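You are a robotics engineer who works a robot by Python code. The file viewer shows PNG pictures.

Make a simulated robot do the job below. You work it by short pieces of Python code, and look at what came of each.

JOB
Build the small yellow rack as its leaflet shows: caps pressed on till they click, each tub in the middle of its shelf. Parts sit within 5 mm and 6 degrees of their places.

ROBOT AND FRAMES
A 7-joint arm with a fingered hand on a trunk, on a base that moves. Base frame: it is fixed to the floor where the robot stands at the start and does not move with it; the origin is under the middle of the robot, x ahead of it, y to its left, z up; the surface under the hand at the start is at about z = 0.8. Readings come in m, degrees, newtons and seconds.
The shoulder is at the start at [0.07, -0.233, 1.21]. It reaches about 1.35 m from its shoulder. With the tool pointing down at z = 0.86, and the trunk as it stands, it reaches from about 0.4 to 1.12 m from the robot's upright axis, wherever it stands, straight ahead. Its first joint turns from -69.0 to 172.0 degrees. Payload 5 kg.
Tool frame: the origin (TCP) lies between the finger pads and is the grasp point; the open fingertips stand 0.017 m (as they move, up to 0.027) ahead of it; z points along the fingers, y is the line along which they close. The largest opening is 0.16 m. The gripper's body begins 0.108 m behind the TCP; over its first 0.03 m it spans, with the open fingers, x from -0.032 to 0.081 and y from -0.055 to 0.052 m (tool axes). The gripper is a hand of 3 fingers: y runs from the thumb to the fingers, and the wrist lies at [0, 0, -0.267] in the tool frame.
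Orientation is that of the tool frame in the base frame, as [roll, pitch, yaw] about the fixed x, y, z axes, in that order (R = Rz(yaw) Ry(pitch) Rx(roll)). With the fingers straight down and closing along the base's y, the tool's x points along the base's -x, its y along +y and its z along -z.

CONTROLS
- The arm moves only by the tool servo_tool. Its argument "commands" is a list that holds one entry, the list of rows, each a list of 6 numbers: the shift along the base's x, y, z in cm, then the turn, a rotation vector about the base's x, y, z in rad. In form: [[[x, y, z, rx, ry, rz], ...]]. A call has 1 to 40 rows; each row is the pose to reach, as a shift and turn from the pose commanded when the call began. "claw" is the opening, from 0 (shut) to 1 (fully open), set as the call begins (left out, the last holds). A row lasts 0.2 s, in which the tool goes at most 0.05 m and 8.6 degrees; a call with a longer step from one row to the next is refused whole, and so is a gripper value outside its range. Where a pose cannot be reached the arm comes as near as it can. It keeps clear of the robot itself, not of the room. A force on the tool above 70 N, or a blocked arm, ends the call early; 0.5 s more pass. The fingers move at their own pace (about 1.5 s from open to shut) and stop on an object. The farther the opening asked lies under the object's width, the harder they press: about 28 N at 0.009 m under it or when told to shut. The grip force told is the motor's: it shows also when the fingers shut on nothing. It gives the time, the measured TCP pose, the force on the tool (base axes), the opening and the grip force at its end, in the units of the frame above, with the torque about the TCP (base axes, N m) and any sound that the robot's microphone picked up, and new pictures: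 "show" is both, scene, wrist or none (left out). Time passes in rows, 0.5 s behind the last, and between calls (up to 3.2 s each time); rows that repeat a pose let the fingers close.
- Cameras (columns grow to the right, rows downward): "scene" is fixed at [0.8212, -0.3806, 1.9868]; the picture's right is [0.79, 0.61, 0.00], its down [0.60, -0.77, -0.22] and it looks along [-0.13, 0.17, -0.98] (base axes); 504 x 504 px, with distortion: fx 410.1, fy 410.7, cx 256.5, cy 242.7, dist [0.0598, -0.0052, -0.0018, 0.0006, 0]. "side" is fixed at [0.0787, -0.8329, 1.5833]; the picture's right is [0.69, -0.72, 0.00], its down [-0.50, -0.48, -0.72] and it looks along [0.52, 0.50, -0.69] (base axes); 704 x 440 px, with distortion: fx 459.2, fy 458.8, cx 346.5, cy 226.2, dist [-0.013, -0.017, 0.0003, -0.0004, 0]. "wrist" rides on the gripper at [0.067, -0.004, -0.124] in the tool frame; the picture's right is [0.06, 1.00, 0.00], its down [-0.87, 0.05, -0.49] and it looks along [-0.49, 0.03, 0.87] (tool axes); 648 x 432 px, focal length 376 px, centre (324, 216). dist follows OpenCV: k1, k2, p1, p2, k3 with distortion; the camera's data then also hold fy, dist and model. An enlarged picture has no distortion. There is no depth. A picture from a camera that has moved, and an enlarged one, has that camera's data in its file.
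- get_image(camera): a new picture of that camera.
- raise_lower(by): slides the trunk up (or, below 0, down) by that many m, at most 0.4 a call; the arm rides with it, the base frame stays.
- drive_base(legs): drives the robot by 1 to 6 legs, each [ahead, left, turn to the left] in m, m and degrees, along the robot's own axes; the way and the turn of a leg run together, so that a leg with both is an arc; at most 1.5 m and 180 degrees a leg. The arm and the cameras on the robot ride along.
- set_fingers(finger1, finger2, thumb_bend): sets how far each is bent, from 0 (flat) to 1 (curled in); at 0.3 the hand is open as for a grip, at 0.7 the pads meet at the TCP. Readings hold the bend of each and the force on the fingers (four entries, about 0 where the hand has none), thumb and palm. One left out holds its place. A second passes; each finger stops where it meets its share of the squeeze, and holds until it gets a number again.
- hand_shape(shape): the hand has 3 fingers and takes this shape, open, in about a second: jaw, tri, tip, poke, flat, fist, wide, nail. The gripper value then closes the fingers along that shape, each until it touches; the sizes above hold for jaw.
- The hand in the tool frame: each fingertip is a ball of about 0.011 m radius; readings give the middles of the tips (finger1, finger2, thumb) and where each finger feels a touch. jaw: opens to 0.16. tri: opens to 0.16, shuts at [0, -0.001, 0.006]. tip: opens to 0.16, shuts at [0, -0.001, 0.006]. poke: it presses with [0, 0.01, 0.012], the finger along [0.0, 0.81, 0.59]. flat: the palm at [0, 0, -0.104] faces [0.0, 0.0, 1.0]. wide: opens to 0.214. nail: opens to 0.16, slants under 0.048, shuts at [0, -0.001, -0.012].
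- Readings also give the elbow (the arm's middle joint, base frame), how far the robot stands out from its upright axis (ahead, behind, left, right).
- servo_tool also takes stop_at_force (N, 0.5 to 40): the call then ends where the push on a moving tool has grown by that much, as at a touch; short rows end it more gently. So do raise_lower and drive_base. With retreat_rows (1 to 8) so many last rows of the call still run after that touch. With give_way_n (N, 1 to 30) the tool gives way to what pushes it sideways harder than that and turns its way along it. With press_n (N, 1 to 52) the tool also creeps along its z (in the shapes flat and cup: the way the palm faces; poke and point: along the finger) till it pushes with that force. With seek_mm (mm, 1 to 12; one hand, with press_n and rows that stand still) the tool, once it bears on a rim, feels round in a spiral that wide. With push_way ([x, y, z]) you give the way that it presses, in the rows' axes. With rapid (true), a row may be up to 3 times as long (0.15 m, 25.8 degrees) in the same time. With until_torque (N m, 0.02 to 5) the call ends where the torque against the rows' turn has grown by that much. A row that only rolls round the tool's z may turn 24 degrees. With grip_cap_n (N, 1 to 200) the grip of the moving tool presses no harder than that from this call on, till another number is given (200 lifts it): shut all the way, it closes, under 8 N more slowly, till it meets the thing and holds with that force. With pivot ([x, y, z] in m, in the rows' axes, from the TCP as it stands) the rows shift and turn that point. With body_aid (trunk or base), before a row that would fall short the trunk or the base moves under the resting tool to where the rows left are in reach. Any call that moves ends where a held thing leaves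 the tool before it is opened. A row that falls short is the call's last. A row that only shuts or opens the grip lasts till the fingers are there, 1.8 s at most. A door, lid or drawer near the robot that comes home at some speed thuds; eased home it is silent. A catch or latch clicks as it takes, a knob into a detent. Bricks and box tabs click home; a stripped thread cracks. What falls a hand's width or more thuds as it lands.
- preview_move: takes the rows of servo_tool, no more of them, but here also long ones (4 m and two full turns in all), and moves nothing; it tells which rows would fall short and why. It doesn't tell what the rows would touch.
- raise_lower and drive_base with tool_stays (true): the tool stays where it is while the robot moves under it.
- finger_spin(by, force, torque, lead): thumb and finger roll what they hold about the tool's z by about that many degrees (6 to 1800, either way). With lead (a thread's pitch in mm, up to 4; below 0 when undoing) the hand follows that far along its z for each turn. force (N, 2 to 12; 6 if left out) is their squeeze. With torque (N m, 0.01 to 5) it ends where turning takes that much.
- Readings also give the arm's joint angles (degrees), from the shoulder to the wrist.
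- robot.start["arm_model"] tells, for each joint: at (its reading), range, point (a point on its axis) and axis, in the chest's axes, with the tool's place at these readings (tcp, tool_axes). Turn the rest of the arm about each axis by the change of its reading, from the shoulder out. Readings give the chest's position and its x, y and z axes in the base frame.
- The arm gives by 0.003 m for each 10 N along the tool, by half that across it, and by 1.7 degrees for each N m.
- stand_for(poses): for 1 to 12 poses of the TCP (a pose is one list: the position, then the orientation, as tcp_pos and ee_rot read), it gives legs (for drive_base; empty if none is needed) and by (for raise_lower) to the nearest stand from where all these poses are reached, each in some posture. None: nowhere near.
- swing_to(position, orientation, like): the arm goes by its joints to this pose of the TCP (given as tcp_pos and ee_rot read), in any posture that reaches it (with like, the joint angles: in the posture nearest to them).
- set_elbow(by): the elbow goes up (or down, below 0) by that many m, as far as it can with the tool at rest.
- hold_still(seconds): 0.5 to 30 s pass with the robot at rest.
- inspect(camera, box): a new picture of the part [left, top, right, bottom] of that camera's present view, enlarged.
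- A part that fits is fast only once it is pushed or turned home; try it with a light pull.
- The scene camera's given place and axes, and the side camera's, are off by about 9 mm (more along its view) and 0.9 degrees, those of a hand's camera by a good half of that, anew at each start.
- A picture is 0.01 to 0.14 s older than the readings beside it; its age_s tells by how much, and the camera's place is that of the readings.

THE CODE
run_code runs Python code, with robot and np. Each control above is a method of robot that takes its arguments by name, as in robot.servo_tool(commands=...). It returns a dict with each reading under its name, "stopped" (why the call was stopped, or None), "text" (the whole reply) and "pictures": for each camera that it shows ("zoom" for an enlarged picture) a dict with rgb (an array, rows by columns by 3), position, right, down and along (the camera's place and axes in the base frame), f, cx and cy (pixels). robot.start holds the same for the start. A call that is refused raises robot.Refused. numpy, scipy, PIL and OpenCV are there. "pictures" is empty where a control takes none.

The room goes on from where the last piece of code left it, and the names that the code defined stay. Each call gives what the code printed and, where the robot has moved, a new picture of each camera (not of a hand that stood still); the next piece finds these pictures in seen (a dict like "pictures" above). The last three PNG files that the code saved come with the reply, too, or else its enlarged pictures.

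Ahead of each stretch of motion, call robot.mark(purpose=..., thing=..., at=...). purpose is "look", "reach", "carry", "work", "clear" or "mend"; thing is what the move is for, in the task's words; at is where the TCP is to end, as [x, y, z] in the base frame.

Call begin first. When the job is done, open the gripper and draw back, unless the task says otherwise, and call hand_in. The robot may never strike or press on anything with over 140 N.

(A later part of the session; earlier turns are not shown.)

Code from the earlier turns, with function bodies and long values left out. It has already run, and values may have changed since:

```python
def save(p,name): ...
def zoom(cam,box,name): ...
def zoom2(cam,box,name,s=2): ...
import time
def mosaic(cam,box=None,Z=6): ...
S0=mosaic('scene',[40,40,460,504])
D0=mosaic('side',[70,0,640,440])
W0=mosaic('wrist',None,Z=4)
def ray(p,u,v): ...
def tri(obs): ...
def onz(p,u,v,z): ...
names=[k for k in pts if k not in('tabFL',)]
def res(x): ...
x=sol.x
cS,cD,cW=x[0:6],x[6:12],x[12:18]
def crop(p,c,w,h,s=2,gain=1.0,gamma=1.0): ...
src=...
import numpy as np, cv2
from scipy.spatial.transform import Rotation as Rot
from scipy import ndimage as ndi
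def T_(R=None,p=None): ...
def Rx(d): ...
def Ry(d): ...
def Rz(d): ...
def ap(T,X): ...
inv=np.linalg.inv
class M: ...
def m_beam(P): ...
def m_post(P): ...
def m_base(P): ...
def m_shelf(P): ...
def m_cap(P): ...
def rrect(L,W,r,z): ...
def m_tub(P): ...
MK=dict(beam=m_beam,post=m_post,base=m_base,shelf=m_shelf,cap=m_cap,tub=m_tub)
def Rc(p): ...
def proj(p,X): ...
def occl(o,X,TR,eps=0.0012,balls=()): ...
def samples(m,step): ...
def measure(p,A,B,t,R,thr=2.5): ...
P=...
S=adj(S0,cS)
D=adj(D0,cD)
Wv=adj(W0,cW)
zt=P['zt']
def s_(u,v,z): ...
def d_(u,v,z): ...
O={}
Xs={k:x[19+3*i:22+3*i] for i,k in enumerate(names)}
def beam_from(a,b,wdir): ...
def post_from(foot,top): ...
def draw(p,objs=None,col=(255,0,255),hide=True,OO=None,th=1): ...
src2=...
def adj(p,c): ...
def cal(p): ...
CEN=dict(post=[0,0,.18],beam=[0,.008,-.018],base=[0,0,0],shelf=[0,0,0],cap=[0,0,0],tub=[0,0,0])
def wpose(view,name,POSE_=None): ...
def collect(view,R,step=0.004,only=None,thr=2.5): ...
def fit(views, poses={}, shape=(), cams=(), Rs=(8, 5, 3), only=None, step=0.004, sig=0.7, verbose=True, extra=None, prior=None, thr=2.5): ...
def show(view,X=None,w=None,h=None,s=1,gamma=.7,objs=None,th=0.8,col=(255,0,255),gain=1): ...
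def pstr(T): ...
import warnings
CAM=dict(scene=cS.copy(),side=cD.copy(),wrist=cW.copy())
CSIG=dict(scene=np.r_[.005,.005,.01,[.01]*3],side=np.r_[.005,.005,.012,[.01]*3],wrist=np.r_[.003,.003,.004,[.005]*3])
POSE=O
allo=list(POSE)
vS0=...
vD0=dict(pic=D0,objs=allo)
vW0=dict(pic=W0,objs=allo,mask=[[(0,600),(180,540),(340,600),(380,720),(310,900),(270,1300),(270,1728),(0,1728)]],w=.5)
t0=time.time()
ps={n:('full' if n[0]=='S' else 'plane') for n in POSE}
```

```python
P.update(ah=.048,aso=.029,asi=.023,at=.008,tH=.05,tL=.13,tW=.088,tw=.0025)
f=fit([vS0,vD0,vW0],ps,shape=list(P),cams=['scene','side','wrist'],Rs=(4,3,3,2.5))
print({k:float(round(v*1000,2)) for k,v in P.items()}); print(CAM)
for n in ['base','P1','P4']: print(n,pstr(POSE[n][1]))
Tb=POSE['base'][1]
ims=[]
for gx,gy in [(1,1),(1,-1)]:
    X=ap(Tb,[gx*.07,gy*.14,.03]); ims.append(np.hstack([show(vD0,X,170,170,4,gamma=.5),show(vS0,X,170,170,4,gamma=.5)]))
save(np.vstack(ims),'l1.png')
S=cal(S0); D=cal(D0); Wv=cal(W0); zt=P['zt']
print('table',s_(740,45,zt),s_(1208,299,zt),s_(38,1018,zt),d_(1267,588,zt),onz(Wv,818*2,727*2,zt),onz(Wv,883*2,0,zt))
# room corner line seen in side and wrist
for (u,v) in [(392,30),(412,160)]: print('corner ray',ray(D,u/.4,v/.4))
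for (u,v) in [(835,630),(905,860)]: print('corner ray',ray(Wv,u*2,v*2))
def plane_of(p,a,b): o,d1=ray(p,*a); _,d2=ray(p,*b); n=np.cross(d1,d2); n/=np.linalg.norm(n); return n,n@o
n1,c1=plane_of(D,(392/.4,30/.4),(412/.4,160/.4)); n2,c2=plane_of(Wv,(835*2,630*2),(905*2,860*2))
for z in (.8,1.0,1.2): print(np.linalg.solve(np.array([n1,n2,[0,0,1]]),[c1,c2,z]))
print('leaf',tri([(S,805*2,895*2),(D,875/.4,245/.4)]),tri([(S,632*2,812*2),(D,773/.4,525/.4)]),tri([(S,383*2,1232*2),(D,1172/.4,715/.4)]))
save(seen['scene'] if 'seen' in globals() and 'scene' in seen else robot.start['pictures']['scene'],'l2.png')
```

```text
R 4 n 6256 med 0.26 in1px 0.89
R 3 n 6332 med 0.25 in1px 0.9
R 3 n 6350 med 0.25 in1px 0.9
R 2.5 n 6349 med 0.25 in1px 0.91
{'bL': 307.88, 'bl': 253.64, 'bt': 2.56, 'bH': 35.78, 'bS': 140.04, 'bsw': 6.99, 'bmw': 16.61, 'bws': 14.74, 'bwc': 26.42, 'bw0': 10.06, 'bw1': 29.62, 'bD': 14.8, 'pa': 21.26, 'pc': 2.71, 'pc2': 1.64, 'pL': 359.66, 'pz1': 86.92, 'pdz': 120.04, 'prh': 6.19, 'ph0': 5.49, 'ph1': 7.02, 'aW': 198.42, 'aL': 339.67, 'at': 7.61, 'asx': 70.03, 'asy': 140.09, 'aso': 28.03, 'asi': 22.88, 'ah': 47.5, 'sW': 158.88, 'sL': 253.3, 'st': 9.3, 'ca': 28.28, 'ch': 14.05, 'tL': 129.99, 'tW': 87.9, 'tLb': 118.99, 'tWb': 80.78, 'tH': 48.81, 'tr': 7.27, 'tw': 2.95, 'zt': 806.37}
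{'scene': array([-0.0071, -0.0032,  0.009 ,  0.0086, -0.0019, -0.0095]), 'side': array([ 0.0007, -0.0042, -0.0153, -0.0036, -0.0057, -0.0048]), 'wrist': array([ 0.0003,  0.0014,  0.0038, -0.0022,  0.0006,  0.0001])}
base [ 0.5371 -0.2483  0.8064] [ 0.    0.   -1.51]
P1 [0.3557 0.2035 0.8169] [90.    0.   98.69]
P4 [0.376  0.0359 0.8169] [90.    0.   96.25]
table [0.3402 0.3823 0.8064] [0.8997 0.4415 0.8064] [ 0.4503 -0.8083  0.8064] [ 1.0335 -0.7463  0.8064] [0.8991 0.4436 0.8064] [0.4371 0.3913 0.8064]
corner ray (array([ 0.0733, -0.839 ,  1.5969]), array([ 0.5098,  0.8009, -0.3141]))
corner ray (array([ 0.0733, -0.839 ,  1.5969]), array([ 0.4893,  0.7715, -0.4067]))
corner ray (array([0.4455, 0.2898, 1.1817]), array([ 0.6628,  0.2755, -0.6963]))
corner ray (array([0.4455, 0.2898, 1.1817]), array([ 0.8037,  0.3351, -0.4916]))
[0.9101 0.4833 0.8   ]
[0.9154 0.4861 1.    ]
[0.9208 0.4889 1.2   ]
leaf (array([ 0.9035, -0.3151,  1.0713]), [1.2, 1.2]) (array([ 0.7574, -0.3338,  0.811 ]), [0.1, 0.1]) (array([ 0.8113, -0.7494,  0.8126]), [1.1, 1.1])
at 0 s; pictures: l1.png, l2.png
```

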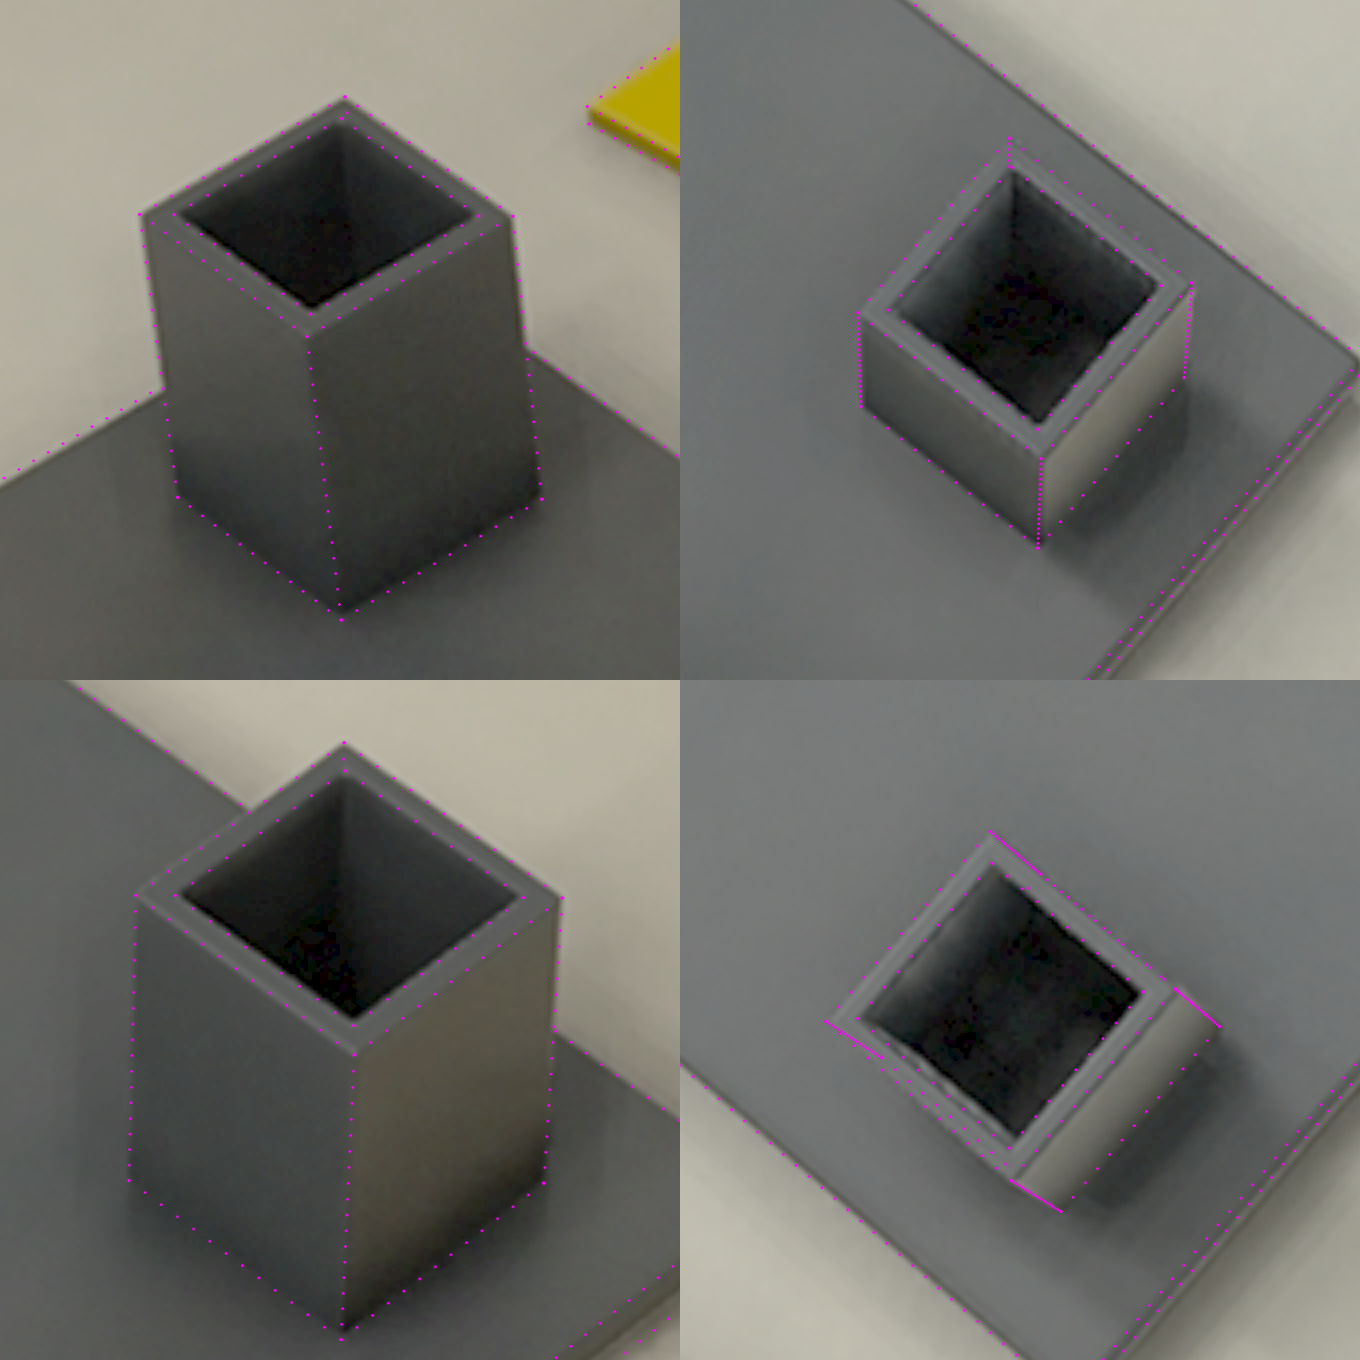

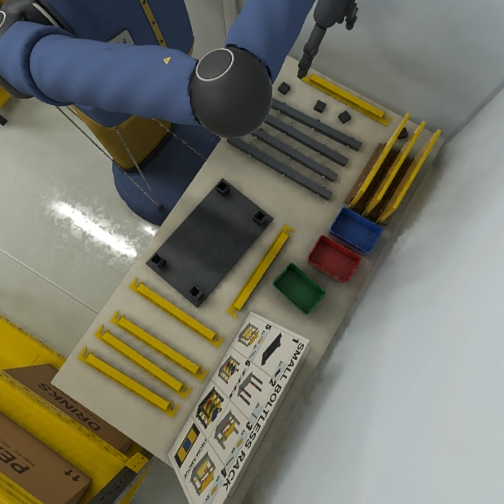

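```python
src3='''
AM=robot.start['arm_model']
Q0=np.array(AM['at']); QR=np.array(AM['range']); JP=np.array(AM['point']); JA=np.array(AM['axis']); JA/=np.linalg.norm(JA,axis=1)[:,None]
def orth(R): u,_,vt=np.linalg.svd(R); return u@vt
TT0=T_(orth(np.array(AM['tool_axes']).T),AM['tcp'])
def chest(r): return T_(orth(np.array(r['chest axes']).T),r['chest position'])
def tool(r): return T_(Rot.from_euler('xyz',r['ee_rot'],degrees=True).as_matrix(),r['tcp_pos'])
_K=[np.array([[0,-a[2],a[1]],[a[2],0,-a[0]],[-a[1],a[0],0]]) for a in JA]; _K2=[k@k for k in _K]
def fk(q,C):
    R=C[:3,:3].copy(); p=C[:3,3].copy(); pts=np.zeros((7,3)); ax=np.zeros((7,3)); d=np.radians(q-Q0)
    for i in range(7):
        pts[i]=R@JP[i]+p; ax[i]=R@JA[i]
        R=R@(np.eye(3)+np.sin(d[i])*_K[i]+(1-np.cos(d[i]))*_K2[i]); p=pts[i]-R@JP[i]
    return T_(R,p)@TT0,pts,ax
def rv(R):
    return Rot.from_matrix(R).as_rotvec()
def ik(T,q,C,n=60,mid=0.0,marg=0.0):
    q=np.array(q,float); lo=QR[:,0]+marg; hi=QR[:,1]-marg
    for it in range(n):
        F,pts,ax=fk(q,C); e=np.r_[T[:3,3]-F[:3,3],0.3*rv(T[:3,:3]@F[:3,:3].T)]
        J=np.vstack([np.cross(ax,F[:3,3]-pts).T,0.3*ax.T])
        if np.linalg.norm(e)<2e-4 and (mid==0 or it>6): break
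        z=-mid*((q-QR.mean(1))/(np.diff(QR)[:,0]/2))**5
        free=np.ones(7,bool)
        for k in range(3):
            Jf=J*free; A=Jf.T@np.linalg.inv(Jf@Jf.T+1e-4*np.eye(6)); dq=A@e+(np.eye(7)-A@Jf)@(z*free)
            dq=np.degrees(dq); m=np.abs(dq).max()
            if m>15: dq*=15/m
            bad=((q+dq<lo)|(q+dq>hi))&free&((q<=lo+1e-6)|(q>=hi-1e-6))
            if not bad.any(): break
            free&=~bad
        q=np.clip(q+dq,lo,hi)
    F,pts,ax=fk(q,C); e=np.r_[T[:3,3]-F[:3,3],0.3*rv(T[:3,:3]@F[:3,:3].T)]
    return q,np.linalg.norm(e)
def sols(T,C,n=30,seed=0):
    rg=np.random.default_rng(seed); out=[]
    for i in range(n):
        q,e=ik(T,rg.uniform(QR[:,0],QR[:,1]),C,n=50)
        if e<1e-3: out.append(q)
    return out
def frame(z,y=None,x=None):
    z=np.array(z,float); z/=np.linalg.norm(z)
    if y is not None:
        y=np.array(y,float); y-=z*(y@z); y/=np.linalg.norm(y); x=np.cross(y,z)
    else:
        x=np.array(x,float); x-=z*(x@z); x/=np.linalg.norm(x); y=np.cross(z,x)
    return np.c_[x,y,z]
'''
open('kin.py','w').write(src3); exec(src3)
C0=chest(robot.start); T0=tool(robot.start)
F,pts,ax=fk(Q0,C0); print(F,T0,pts,sep='\n')
print(np.linalg.norm(pts[3]-pts[1]),np.linalg.norm(pts[5]-pts[3]))
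for q in ([0,0,0,2,0,0,0],[90,0,0,90,0,0,0],[90,0,-90,90,0,0,0],[45,30,0,90,0,0,0]):
    F,pts,ax=fk(np.array(q,float),C0); print(q,'elbow',pts[3],'wrist',pts[5],'tcp',F[:3,3],'x',F[:3,0],'j6',ax[5])
Wt=cal(W0); Ti=inv(T0)
def onx(u,v,x):
    o,d=ray(Wt,u*2,v*2); o=ap(Ti,o); d=Ti[:3,:3]@d; return o+d*(x-o[0])/d[0]
print('thumb pin',onx(15,332,.0115),'f1 pin',onx(1268,310,.0265),'f2 pin',onx(1165,494,-.0035))
tips=ap(T0,np.array(robot.start['fingertips']))
im=show(vW0,s=.55,objs=[],gamma=.5).copy()
for t in tips:
    u=proj(Wt,t)[0]*.55; rr=Wt['f']*.011/np.linalg.norm(t-Wt['position'])*.55
    d=(t-Wt['position']); d/=np.linalg.norm(d); a=np.cross(d,[0,0,1]); a/=np.linalg.norm(a); b=np.cross(d,a)
    for th in np.linspace(0,6.28,60):
        u=proj(Wt,t+.011*(a*np.cos(th)+b*np.sin(th)))[0]*.55; cv2.circle(im,(int(u[0]),int(u[1])),1,(255,0,255),-1)
save(im,'l1.png')
z=zoom2('scene',[290,0,374,84],'l2.png'); z=zoom2('side',[70,0,230,110],'l3.png')
```

```text
[[-1.      0.      0.003   0.5027]
 [ 0.      1.     -0.0001  0.2955]
 [-0.003  -0.0001 -1.      1.0612]
 [ 0.      0.      0.      1.    ]]
[[-1.      0.     -0.0017  0.5083]
 [ 0.      1.     -0.      0.2951]
 [ 0.0017 -0.     -1.      1.0603]
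 [ 0.      0.      0.      1.    ]]
[[ 0.0691 -0.1447  1.2088]
 [ 0.0691 -0.2327  1.2087]
 [ 0.2211 -0.2131  1.2788]
 [ 0.571  -0.1302  1.4421]
 [ 0.4665  0.2817  1.4142]
 [ 0.5019  0.2956  1.328 ]
 [ 0.5021  0.2955  1.273 ]]
0.5628860719541746 0.44613529338083086
[0, 0, 0, 2, 0, 0, 0] elbow [ 0.1067 -0.2327  0.6472] wrist [ 0.0871 -0.2326  0.1278] tcp [ 0.0964 -0.2325 -0.1389] x [0.0001 1.     0.0001] j6 [ 0.     -1.     -0.0001]
[90, 0, 0, 90, 0, 0, 0] elbow [ 0.6307 -0.2327  1.2463] wrist [ 0.6685 -0.2327  1.7647] tcp [ 0.6684 -0.2326  2.0315] x [-0.0002  1.      0.0001] j6 [ 0.     -1.     -0.0001]
[90, 0, -90, 90, 0, 0, 0] elbow [ 0.6307 -0.1949  1.2088] wrist [0.6684 0.3234 1.2088] tcp [0.6683 0.5903 1.2087] x [-0.0001  0.0001 -1.    ] j6 [-0.0001 -0.0001  1.    ]
[45, 30, 0, 90, 0, 0, 0] elbow [ 0.4396 -0.5135  0.8914] wrist [ 0.8293 -0.5323  1.2349] tcp [ 1.0179 -0.5323  1.4235] x [ 0.3535  0.8661 -0.3534] j6 [-0.3536 -0.866   0.3535]
thumb pin [ 0.0115 -0.103  -0.0092] f1 pin [ 0.0265  0.0969 -0.0064] f2 pin [-0.0035  0.0865 -0.0158]
at 0 s; pictures: l1.png, l2.png, l3.png
```

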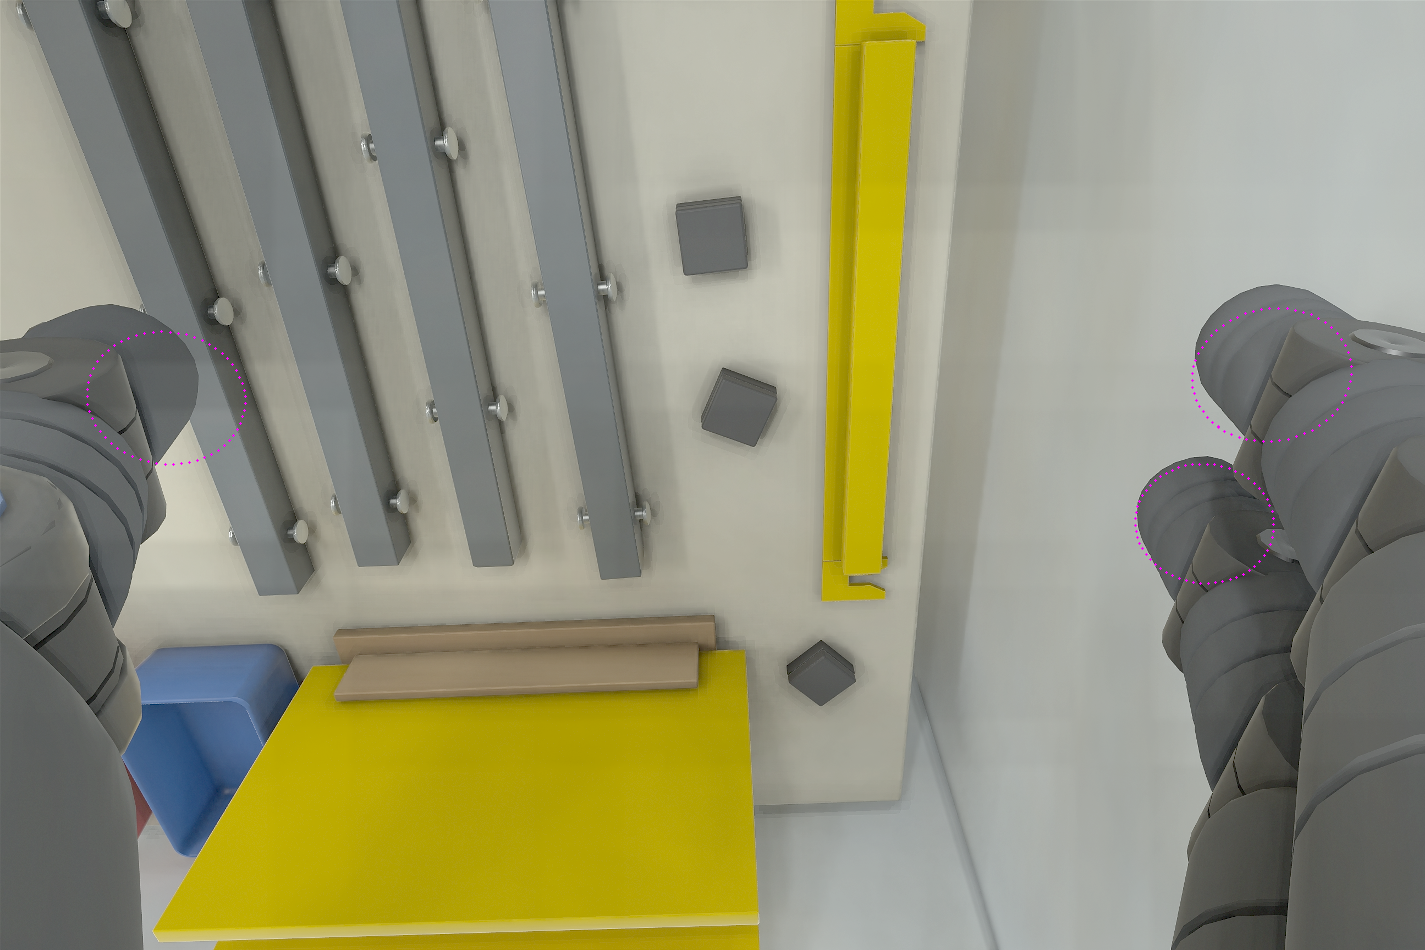

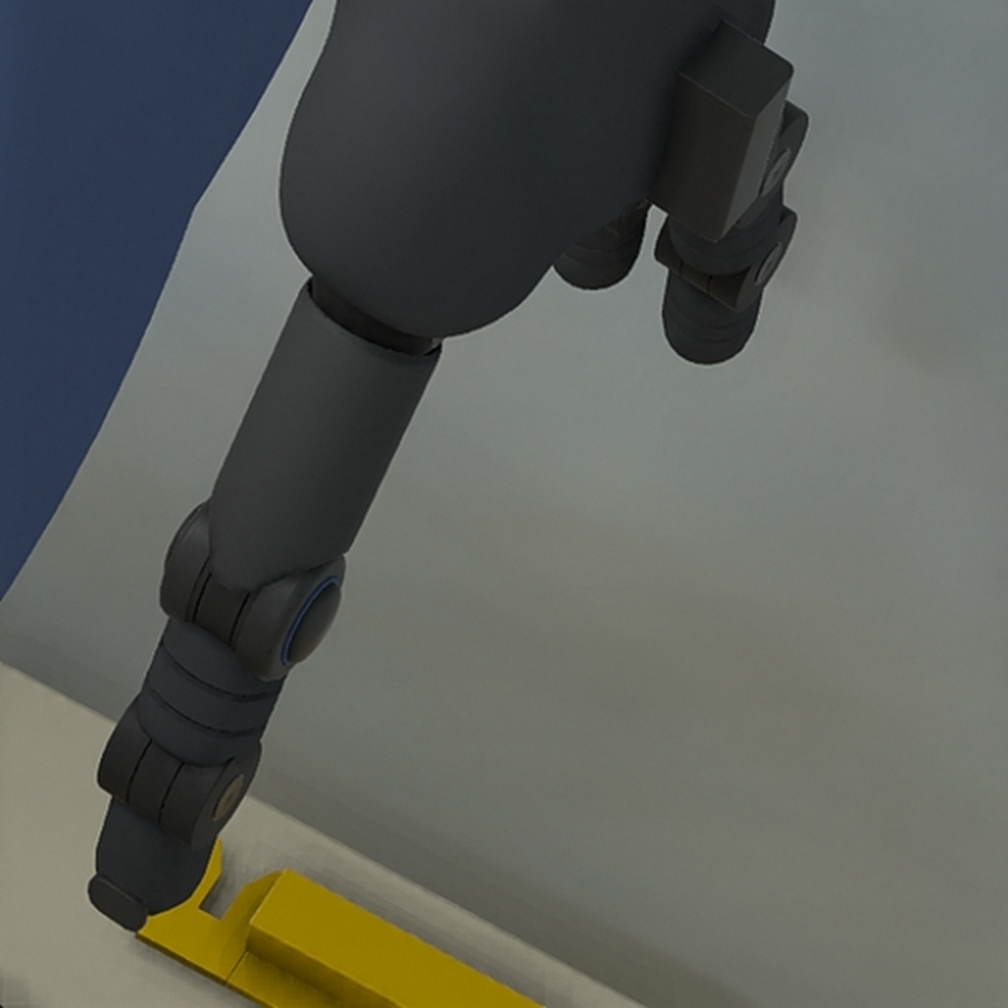

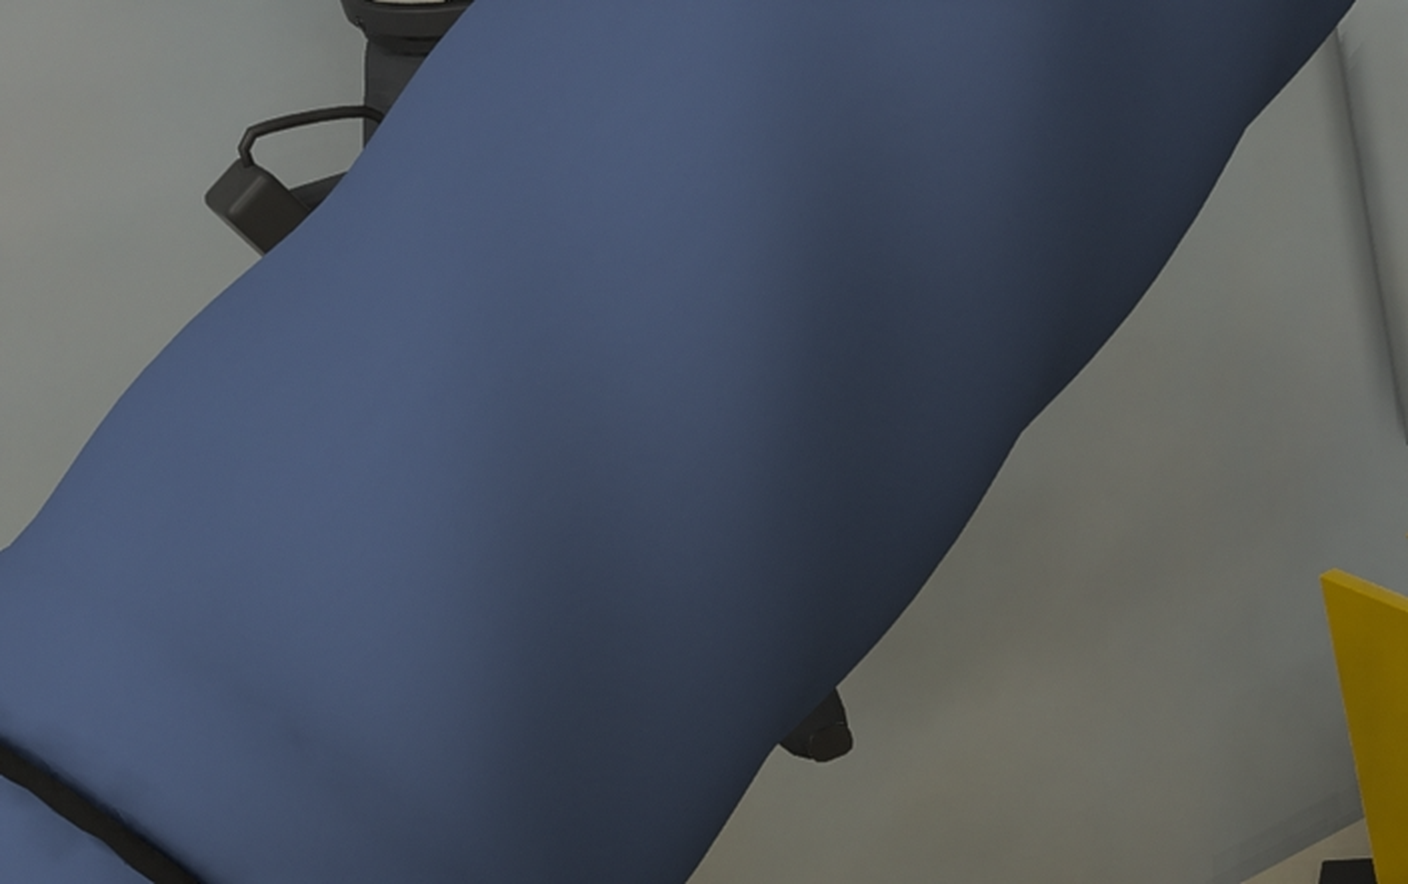

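```python
z=robot.inspect(camera='scene',box=[290,0,374,84])['pictures']['zoom']; z['cam']='scene'; zc=cal(z)
def onx2(p,u,v,x,Ti=Ti):
    o,d=ray(p,u,v); o=ap(Ti,o); d=Ti[:3,:3]@d; return o+d*(x-o[0])/d[0]
print(proj(zc,tips)*2)
for nm,(u,v,x) in dict(k1=(312,620,-.0145),k2=(230,797,-.0125),tipc=(155,862,0),nail=(117,903,0),prox=(378,312,0),f2k2=(768,267,-.0275),f2k1=(777,168,-.029),f2tip=(708,318,-.015)).items(): print(nm,onx2(zc,u/2,v/2,x))
```

```text
[[627.0783 255.6872]
 [737.458  331.0409]
 [180.2011 871.3878]]
k1 [-0.0145 -0.0857 -0.0795]
k2 [-0.0125 -0.1016 -0.0411]
tipc [ 0.     -0.1047 -0.0126]
nail [ 0.     -0.118  -0.0138]
prox [ 0.     -0.0555 -0.1227]
f2k2 [-0.0275  0.0618 -0.0467]
f2k1 [-0.029   0.0461 -0.0885]
f2tip [-0.015   0.07   -0.0157]
at 0 s; pictures: 132_zoom.png
```

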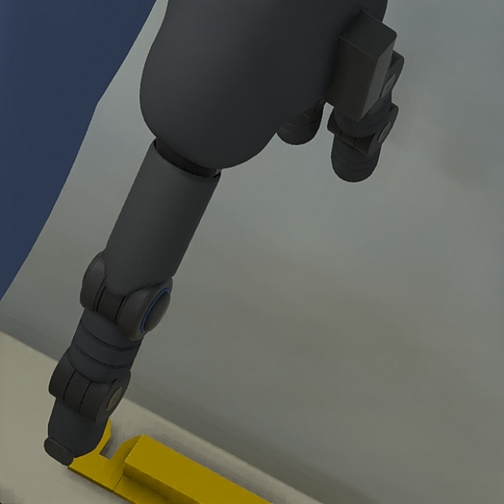

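```python
r=robot.preview_move(commands=[[[5,-10,-5,0,0,0],[5,-23,-15,0,0,0.1]]]); print(r)
Tb=POSE['base'][1]; ex,ey=Tb[:3,0],Tb[:3,1]; ez=np.array([0,0,1.])
def rk(X,Y,Z): return ap(Tb,[X,Y,Z])
tx=Rz(6.2)[:,0]; ty=Rz(6.2)[:,1]
K={}
K['pickP4 x-']=T_(frame(-ez,x=-tx),[.545,.054,.825]); K['pickP4 x+']=T_(frame(-ez,x=tx),[.545,.054,.825])
for nm,(gx,gy) in dict(BL=(1,1),FL=(-1,1),BR=(1,-1),FR=(-1,-1)).items():
    for s in (1,-1): K['post%s %d'%(nm,s)]=T_(frame(ey,x=s*ez),rk(gx*.07,gy*.14,.18))
for z in (.093,.42):
    for s in (1,-1): K['back %.2f %d'%(z,s)]=T_(frame(ex,y=s*ez),rk(.066,0,z))
K['shelfpick']=T_(frame(ty*.9-ez*.4,y=-tx),[.885,.09,.91])
K['shelfput']=T_(frame(ey*.9-ex*.4,y=ez),rk(.02,-.11,.107))
K['tubput']=T_(frame(ex*.94-ez*.34,x=ez),rk(-.045,0,.14))
for dx,dz in [(0,0),(0,.2),(-.12,0),(-.12,.15)]:
    C=C0.copy(); C[0,3]+=dx; C[2,3]+=dz; print('stance',dx,dz)
    for k,T in K.items():
        ss=sols(T,C,n=14)
        if not ss: print('  ',k,'NONE'); continue
        mg=[np.min(np.minimum(q-QR[:,0],QR[:,1]-q)) for q in ss]; q=ss[int(np.argmax(mg))]; F,p_,_=fk(q,C)
        print('  ',k,len(ss),np.round(q).astype(int),'marg',int(max(mg)),'elbow',p_[3].round(2))
```

```text
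{'stopped': None, 'text': 'every row is in reach\nfingertips at the last pose, as now bent (base frame): [[0.533, 0.153, 0.904], [0.563, 0.156, 0.904], [0.566, -0.027, 0.906]]', 'every row is in reach': '', 'fingertips at the last pose, as now bent (base frame)': [[0.533, 0.153, 0.904], [0.563, 0.156, 0.904], [0.566, -0.027, 0.906]], 'pictures': {}}
stance 0 0
   pickP4 x- NONE
   pickP4 x+ 2 [ 93  17 -96 122 -84  -1 -82] marg 0 elbow [ 0.62 -0.36  1.23]
   postBL 1 3 [ 23  58 -28 121 -35  36 148] marg 23 elbow [ 0.22 -0.7   0.94]
   postBL -1 9 [ 19  54 -20 120 -43  35 -34] marg 23 elbow [ 0.22 -0.68  0.9 ]
   postFL 1 3 [  1  65 -14 136 -28  32 148] marg 7 elbow [ 0.11 -0.74  0.97]
   postFL -1 9 [  1  65 -14 136 -28  32 -32] marg 7 elbow [ 0.11 -0.74  0.96]
   postBR 1 6 [ 110   85 -138  106   12   69  164] marg 7 elbow [ 0.15 -0.79  1.21]
   postBR -1 9 [  3  73  -6 104 -45  66 -45] marg 39 elbow [ 0.12 -0.77  1.05]
   postFR 1 4 [ 126  106 -139  119  -32   68  138] marg 8 elbow [-0.02 -0.78  1.11]
   postFR -1 9 [-39  69  34 118 -47  66 -47] marg 26 elbow [-0.02 -0.76  1.05]
   back 0.09 1 5 [-24  18 -12 144  23 -28   0] marg 0 elbow [-0.11 -0.39  0.7 ]
   back 0.09 -1 NONE
   back 0.42 1 NONE
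   back 0.42 -1 NONE
   shelfpick 5 [ 77  32 -83  79 -40  37 -37] marg 43 elbow [ 0.56 -0.5   1.1 ]
   shelfput 3 [  85   73 -109   97  -48   85   18] marg 29 elbow [ 0.27 -0.76  1.18]
   tubput NONE
stance 0 0.2
   pickP4 x- NONE
   pickP4 x+ 3 [  76   17 -103  112  -79  -19  -91] marg 4 elbow [ 0.6  -0.36  1.27]
   postBL 1 2 [ 14  50 -30 106 -45  39 124] marg 37 elbow [ 0.19 -0.65  1.05]
   postBL -1 8 [ 15  50 -31 106 -44  39 -56] marg 37 elbow [ 0.2  -0.65  1.06]
   postFL 1 2 [ -6  51 -17 120 -46  35 121] marg 23 elbow [ 0.07 -0.66  1.05]
   postFL -1 8 [ -8  44  -9 120 -56  33 -61] marg 24 elbow [ 0.05 -0.62  1.  ]
   postBR 1 2 [  72   74 -120   92   28   71  160] marg 12 elbow [ 0.24 -0.76  1.33]
   postBR -1 8 [  65   76 -110   93   19   72  -26] marg 37 elbow [ 0.22 -0.77  1.32]
   postFR 1 2 [  92   84 -147  106   18   69  143] marg 0 elbow [ 0.15 -0.79  1.38]
   postFR -1 8 [-20  78 -14 105 -29  68 -62] marg 38 elbow [ 0.06 -0.78  1.28]
   back 0.09 1 5 [-23  30 -28 123  39  -6  11] marg 20 elbow [-0.1  -0.5   0.94]
   back 0.09 -1 6 [  -2   46  -62  122   68  -13 -163] marg 9 elbow [ 0.07 -0.62  1.  ]
   back 0.42 1 NONE
   back 0.42 -1 NONE
   shelfpick 4 [ 72  27 -98  68 -23  43 -40] marg 48 elbow [ 0.56 -0.45  1.24]
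   shelfput 3 [  75   61 -123   83  -27   88   17] marg 24 elbow [ 0.35 -0.71  1.31]
   tubput 2 [-41   6  -4 144   9 -32  90] marg 0 elbow [-0.27 -0.29  0.96]
stance -0.12 0
   pickP4 x- NONE
   pickP4 x+ 2 [ 93  18 -97 106 -83   1 -97] marg 0 elbow [ 0.5  -0.37  1.23]
   postBL 1 2 [  95   58 -125  106   25   43  172] marg 0 elbow [ 0.27 -0.69  1.21]
   postBL -1 10 [ 38  53 -38 105 -39  41 -35] marg 38 elbow [ 0.19 -0.66  0.94]
   postFL 1 3 [ 20  59 -26 123 -34  35 148] marg 20 elbow [ 0.09 -0.71  0.94]
   postFL -1 9 [ 17  55 -20 123 -41  34 -33] marg 21 elbow [ 0.08 -0.68  0.9 ]
   postBR 1 6 [ 67  76 -84  92  -4  72 159] marg 12 elbow [ 0.11 -0.77  1.14]
   postBR -1 8 [ 49  73 -57  91 -29  71 -37] marg 44 elbow [ 0.11 -0.76  1.1 ]
   postFR 1 6 [ -49  116   -6  105   67   61 -172] marg 0 elbow [ 0.16 -0.74  1.34]
   postFR -1 9 [ -4  74   0 107 -42  66 -44] marg 37 elbow [-0.02 -0.77  1.05]
   back 0.09 1 5 [ -8  22 -17 134  26 -34   5] marg 10 elbow [-0.09 -0.44  0.69]
   back 0.09 -1 6 [  38   54  -87  132   81  -40 -166] marg 3 elbow [ 0.18 -0.66  0.93]
   back 0.42 1 NONE
   back 0.42 -1 NONE
   shelfpick 5 [ 83  20 -90  52 -43  52 -44] marg 41 elbow [ 0.49 -0.38  1.14]
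   shelfput 3 [  88   62 -115   82  -36   93   28] marg 22 elbow [ 0.24 -0.71  1.18]
   tubput NONE
stance -0.12 0.15
   pickP4 x- NONE
   pickP4 x+ 3 [  82   17 -101  100  -78  -10 -103] marg 5 elbow [ 0.49 -0.36  1.28]
   postBL 1 1 [  82   53 -126   97   32   45  167] marg 5 elbow [ 0.31 -0.66  1.29]
   postBL -1 8 [ 43  55 -62  97 -23  47 -41] marg 46 elbow [ 0.2  -0.67  1.11]
   postFL 1 2 [ 13  53 -29 113 -41  37 130] marg 30 elbow [ 0.06 -0.67  1.02]
   postFL -1 8 [ 11  50 -25 113 -45  36 -51] marg 31 elbow [ 0.06 -0.66  1.  ]
   postBR 1 7 [ 56  69 -84  83  -5  75 147] marg 25 elbow [ 0.15 -0.74  1.23]
   postBR -1 8 [ 44  66 -60  80 -42  73 -59] marg 42 elbow [ 0.14 -0.73  1.18]
   postFR 1 2 [  90   77 -138   98   31   69  162] marg 9 elbow [ 0.1  -0.77  1.33]
   postFR -1 8 [  7  71 -24  97 -47  67 -62] marg 36 elbow [ 0.01 -0.76  1.17]
   back 0.09 1 3 [-17   5  -4 121   7 -14   2] marg 23 elbow [-0.17 -0.28  0.81]
   back 0.09 -1 5 [  33   50  -92  117   80  -30 -155] marg 4 elbow [ 0.16 -0.64  1.03]
   back 0.42 1 1 [ 10 -23  21 144 -31 -59   2] marg 0 elbow [ 0.07 -0.03  0.85]
   back 0.42 -1 1 [-61 134  45 144 -57 -96  -3] marg 0 elbow [ 0.32 -0.62  1.53]
   shelfpick 5 [  77   15 -100   43  -29   58  -43] marg 37 elbow [ 0.48 -0.34  1.22]
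   shelfput 3 [  77   55 -119   71  -26   95   25] marg 19 elbow [ 0.29 -0.67  1.26]
   tubput 6 [-17  28 -23 141  35 -48  92] marg 3 elbow [-0.17 -0.49  0.87]
at 0 s; pictures: scene, wrist, side
```

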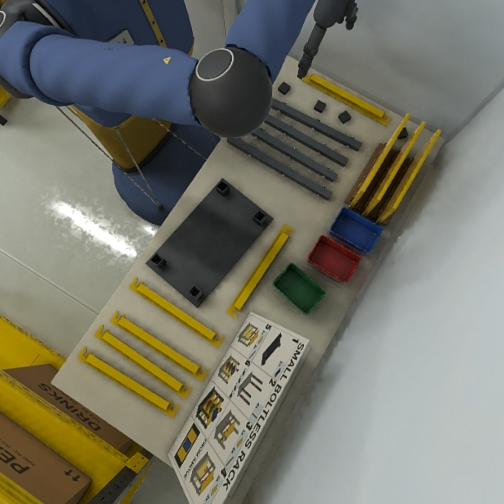

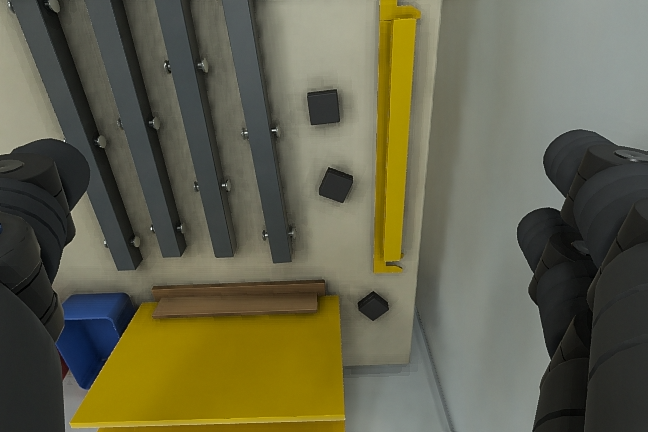

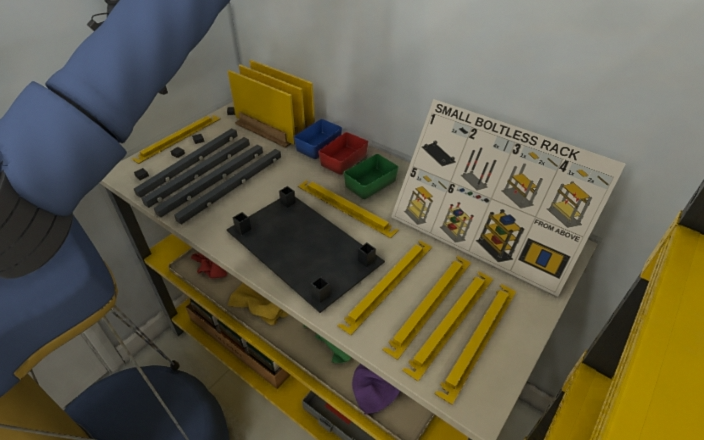

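```python
za=zoom2('scene',[0,300,204,504],'l1.png'); zb=zoom2('side',[500,170,704,440],'l2.png'); zc_=zoom2('scene',[0,0,260,260],'l3.png')
za['cam']='scene'; zb['cam']='side'; zc_['cam']='scene'
```

```text
at 0 s; pictures: l1.png, l2.png, l3.png
```

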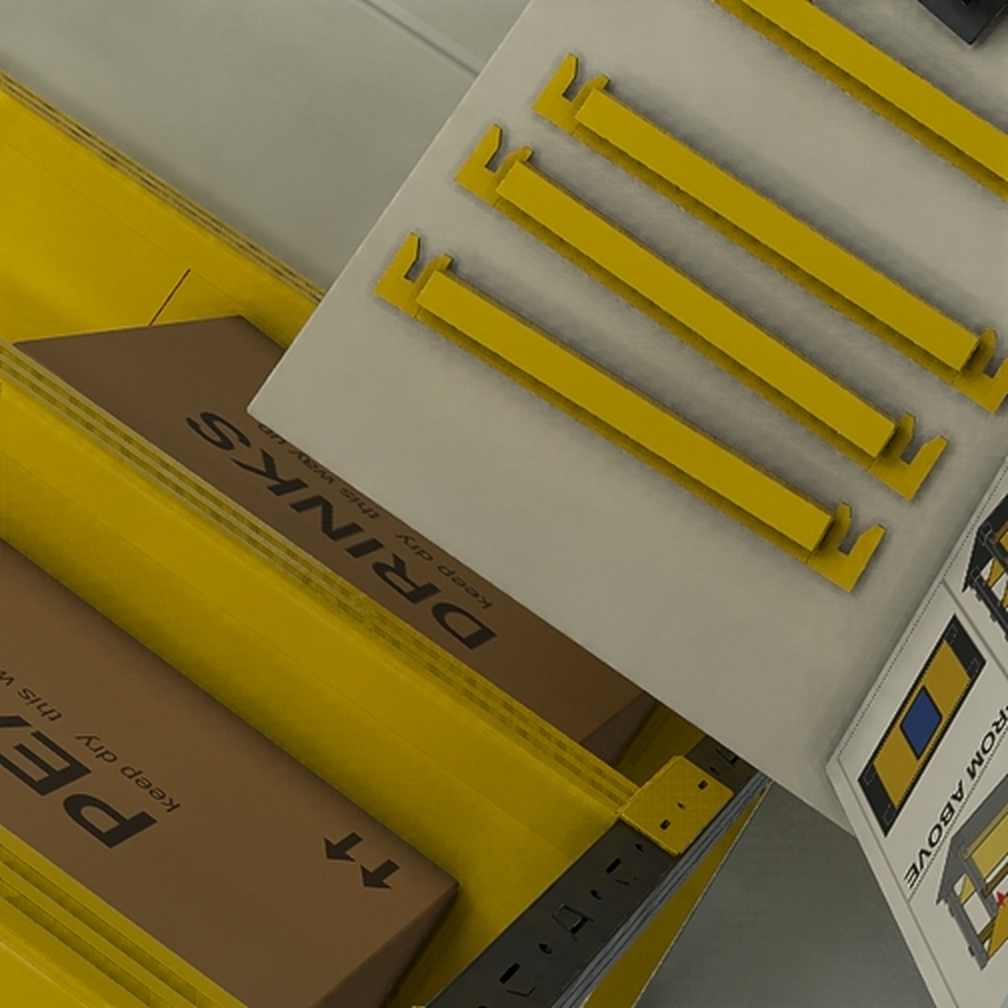

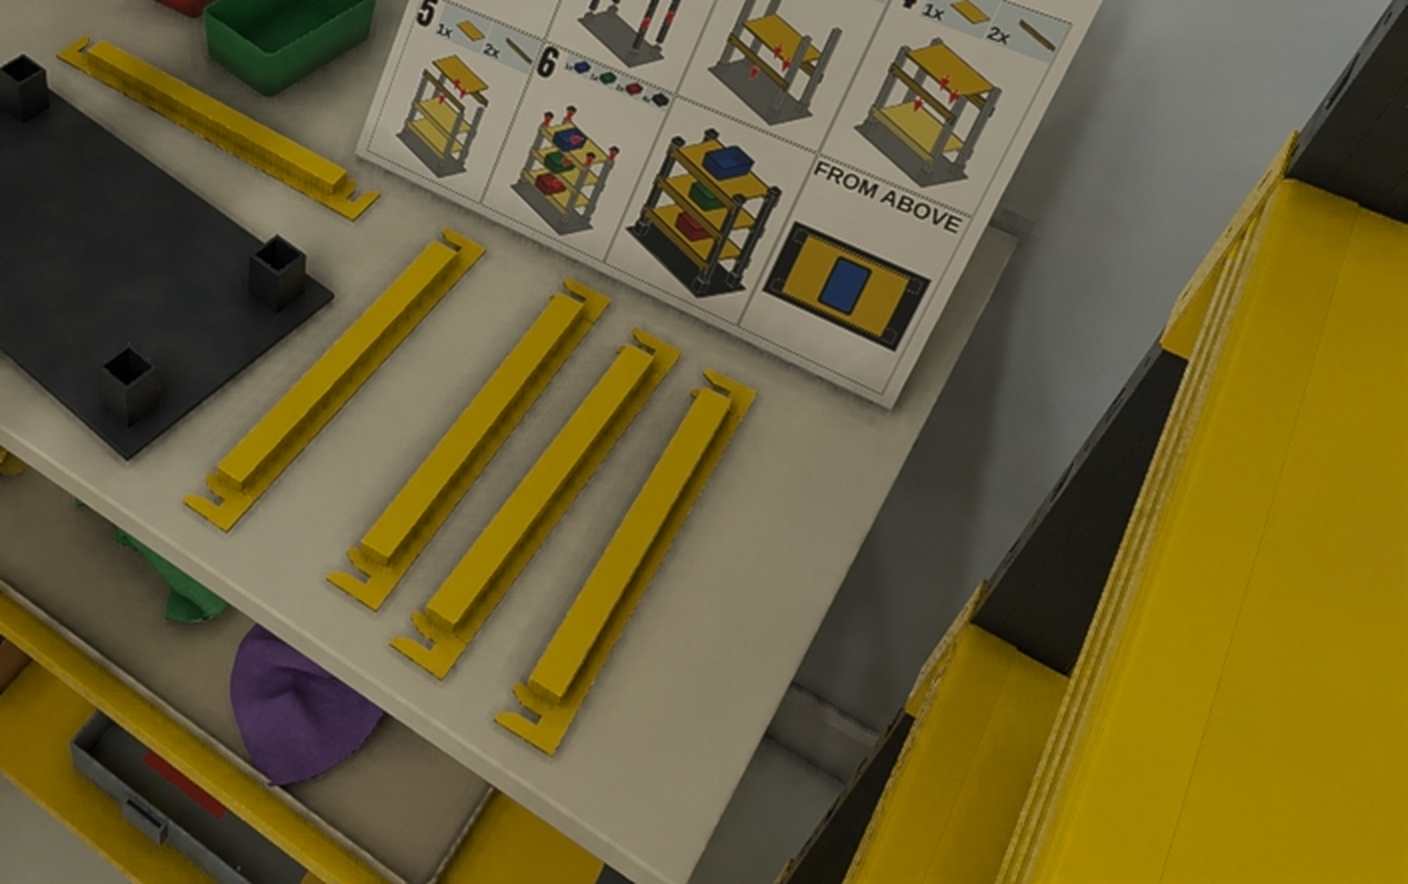

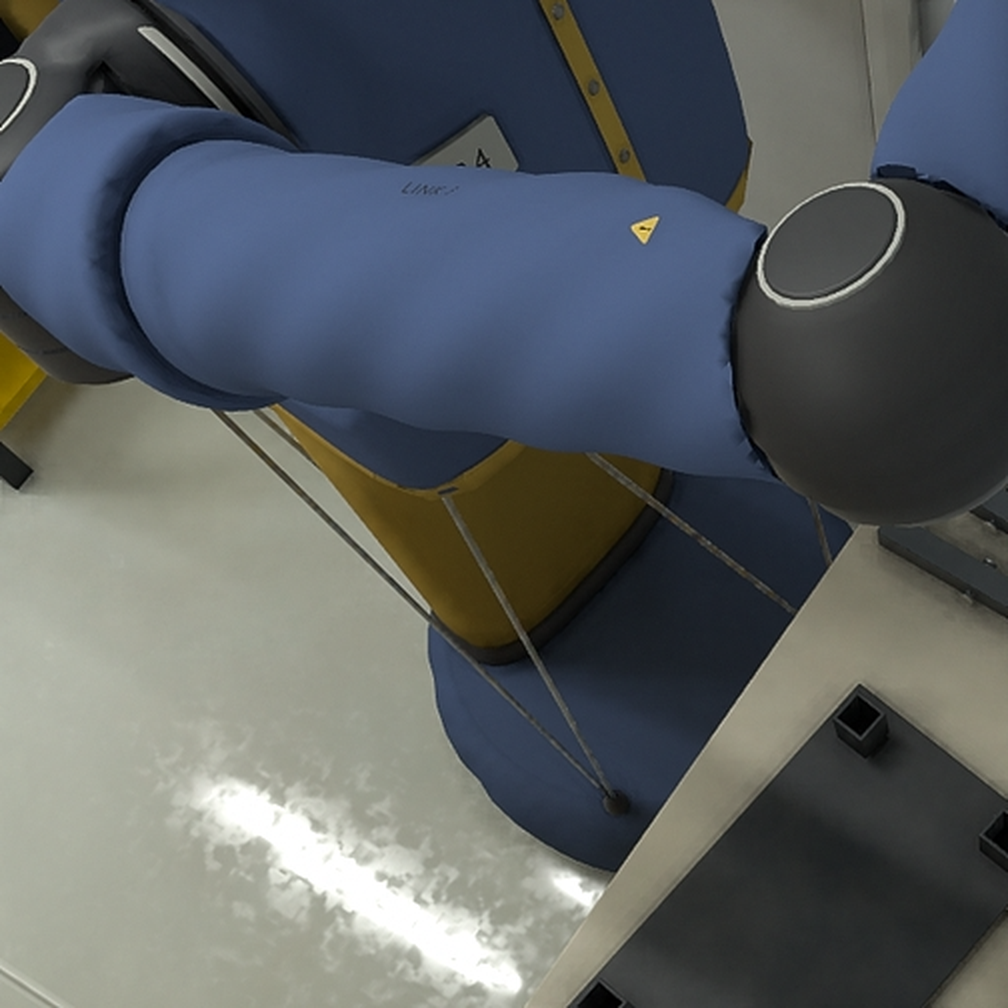

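```python
A,B,Cc=cal(za),cal(zb),cal(zc_)
X1=tri([(A,620/2,812/2),(B,972/2,625/2)]); X2=tri([(A,412/2,1005/2),(B,1285/2,180/2)]); print(X1,X2)
z1=X1[0][2]; z2=X2[0][2]
print('edge1',onz(A,0,385/2,z1),onz(B,860/2,884/2,z1)); print('edge2',onz(B,1035/2,884/2,z2))
print('floor thing',onz(Cc,20/2,488/2,0),'left skirting',onz(Cc,868/2,10/2,0),onz(Cc,876/2,160/2,0),onz(D,137/.4,880/.4,0),onz(D,240/.4,800/.4,0))
print('base rim',onz(Cc,430/2,650/2,0.2),onz(Cc,520/2,840/2,0.2))
for uv in [(0,0),(100,0),(200,0),(0,100),(0,200),(0,300)]: print(uv,onz(cal(dict(robot.start['pictures']['scene'],cam='scene')),*uv,0))
```

```text
(array([ 0.7398, -0.856 ,  0.7547]), [2.1, 2.1]) (array([ 0.7502, -0.8353,  1.1223]), [25.1, 25.1])
edge1 [ 0.3154 -0.9064  0.7547] [ 0.5451 -0.8802  0.7547]
edge2 [ 0.3769 -0.9013  1.1223]
floor thing [-0.8744 -0.3415  0.    ] left skirting [-0.4604  0.9452  0.    ] [-0.294   0.7587  0.    ] [0.1181 0.3837 0.    ] [0.3103 0.398  0.    ]
base rim [-0.1751 -0.1946  0.2   ] [ 0.0633 -0.3024  0.2   ]
(0, 0) [-1.5064  0.1912  0.    ]
(100, 0) [-1.056   0.5454  0.    ]
(200, 0) [-0.6055  0.8997  0.    ]
(0, 100) [-1.0408 -0.256  -0.    ]
(0, 200) [-0.6288 -0.6517  0.    ]
(0, 300) [-0.2615 -1.0044  0.    ]
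at 0 s; pictures: none, as the robot has not moved
```

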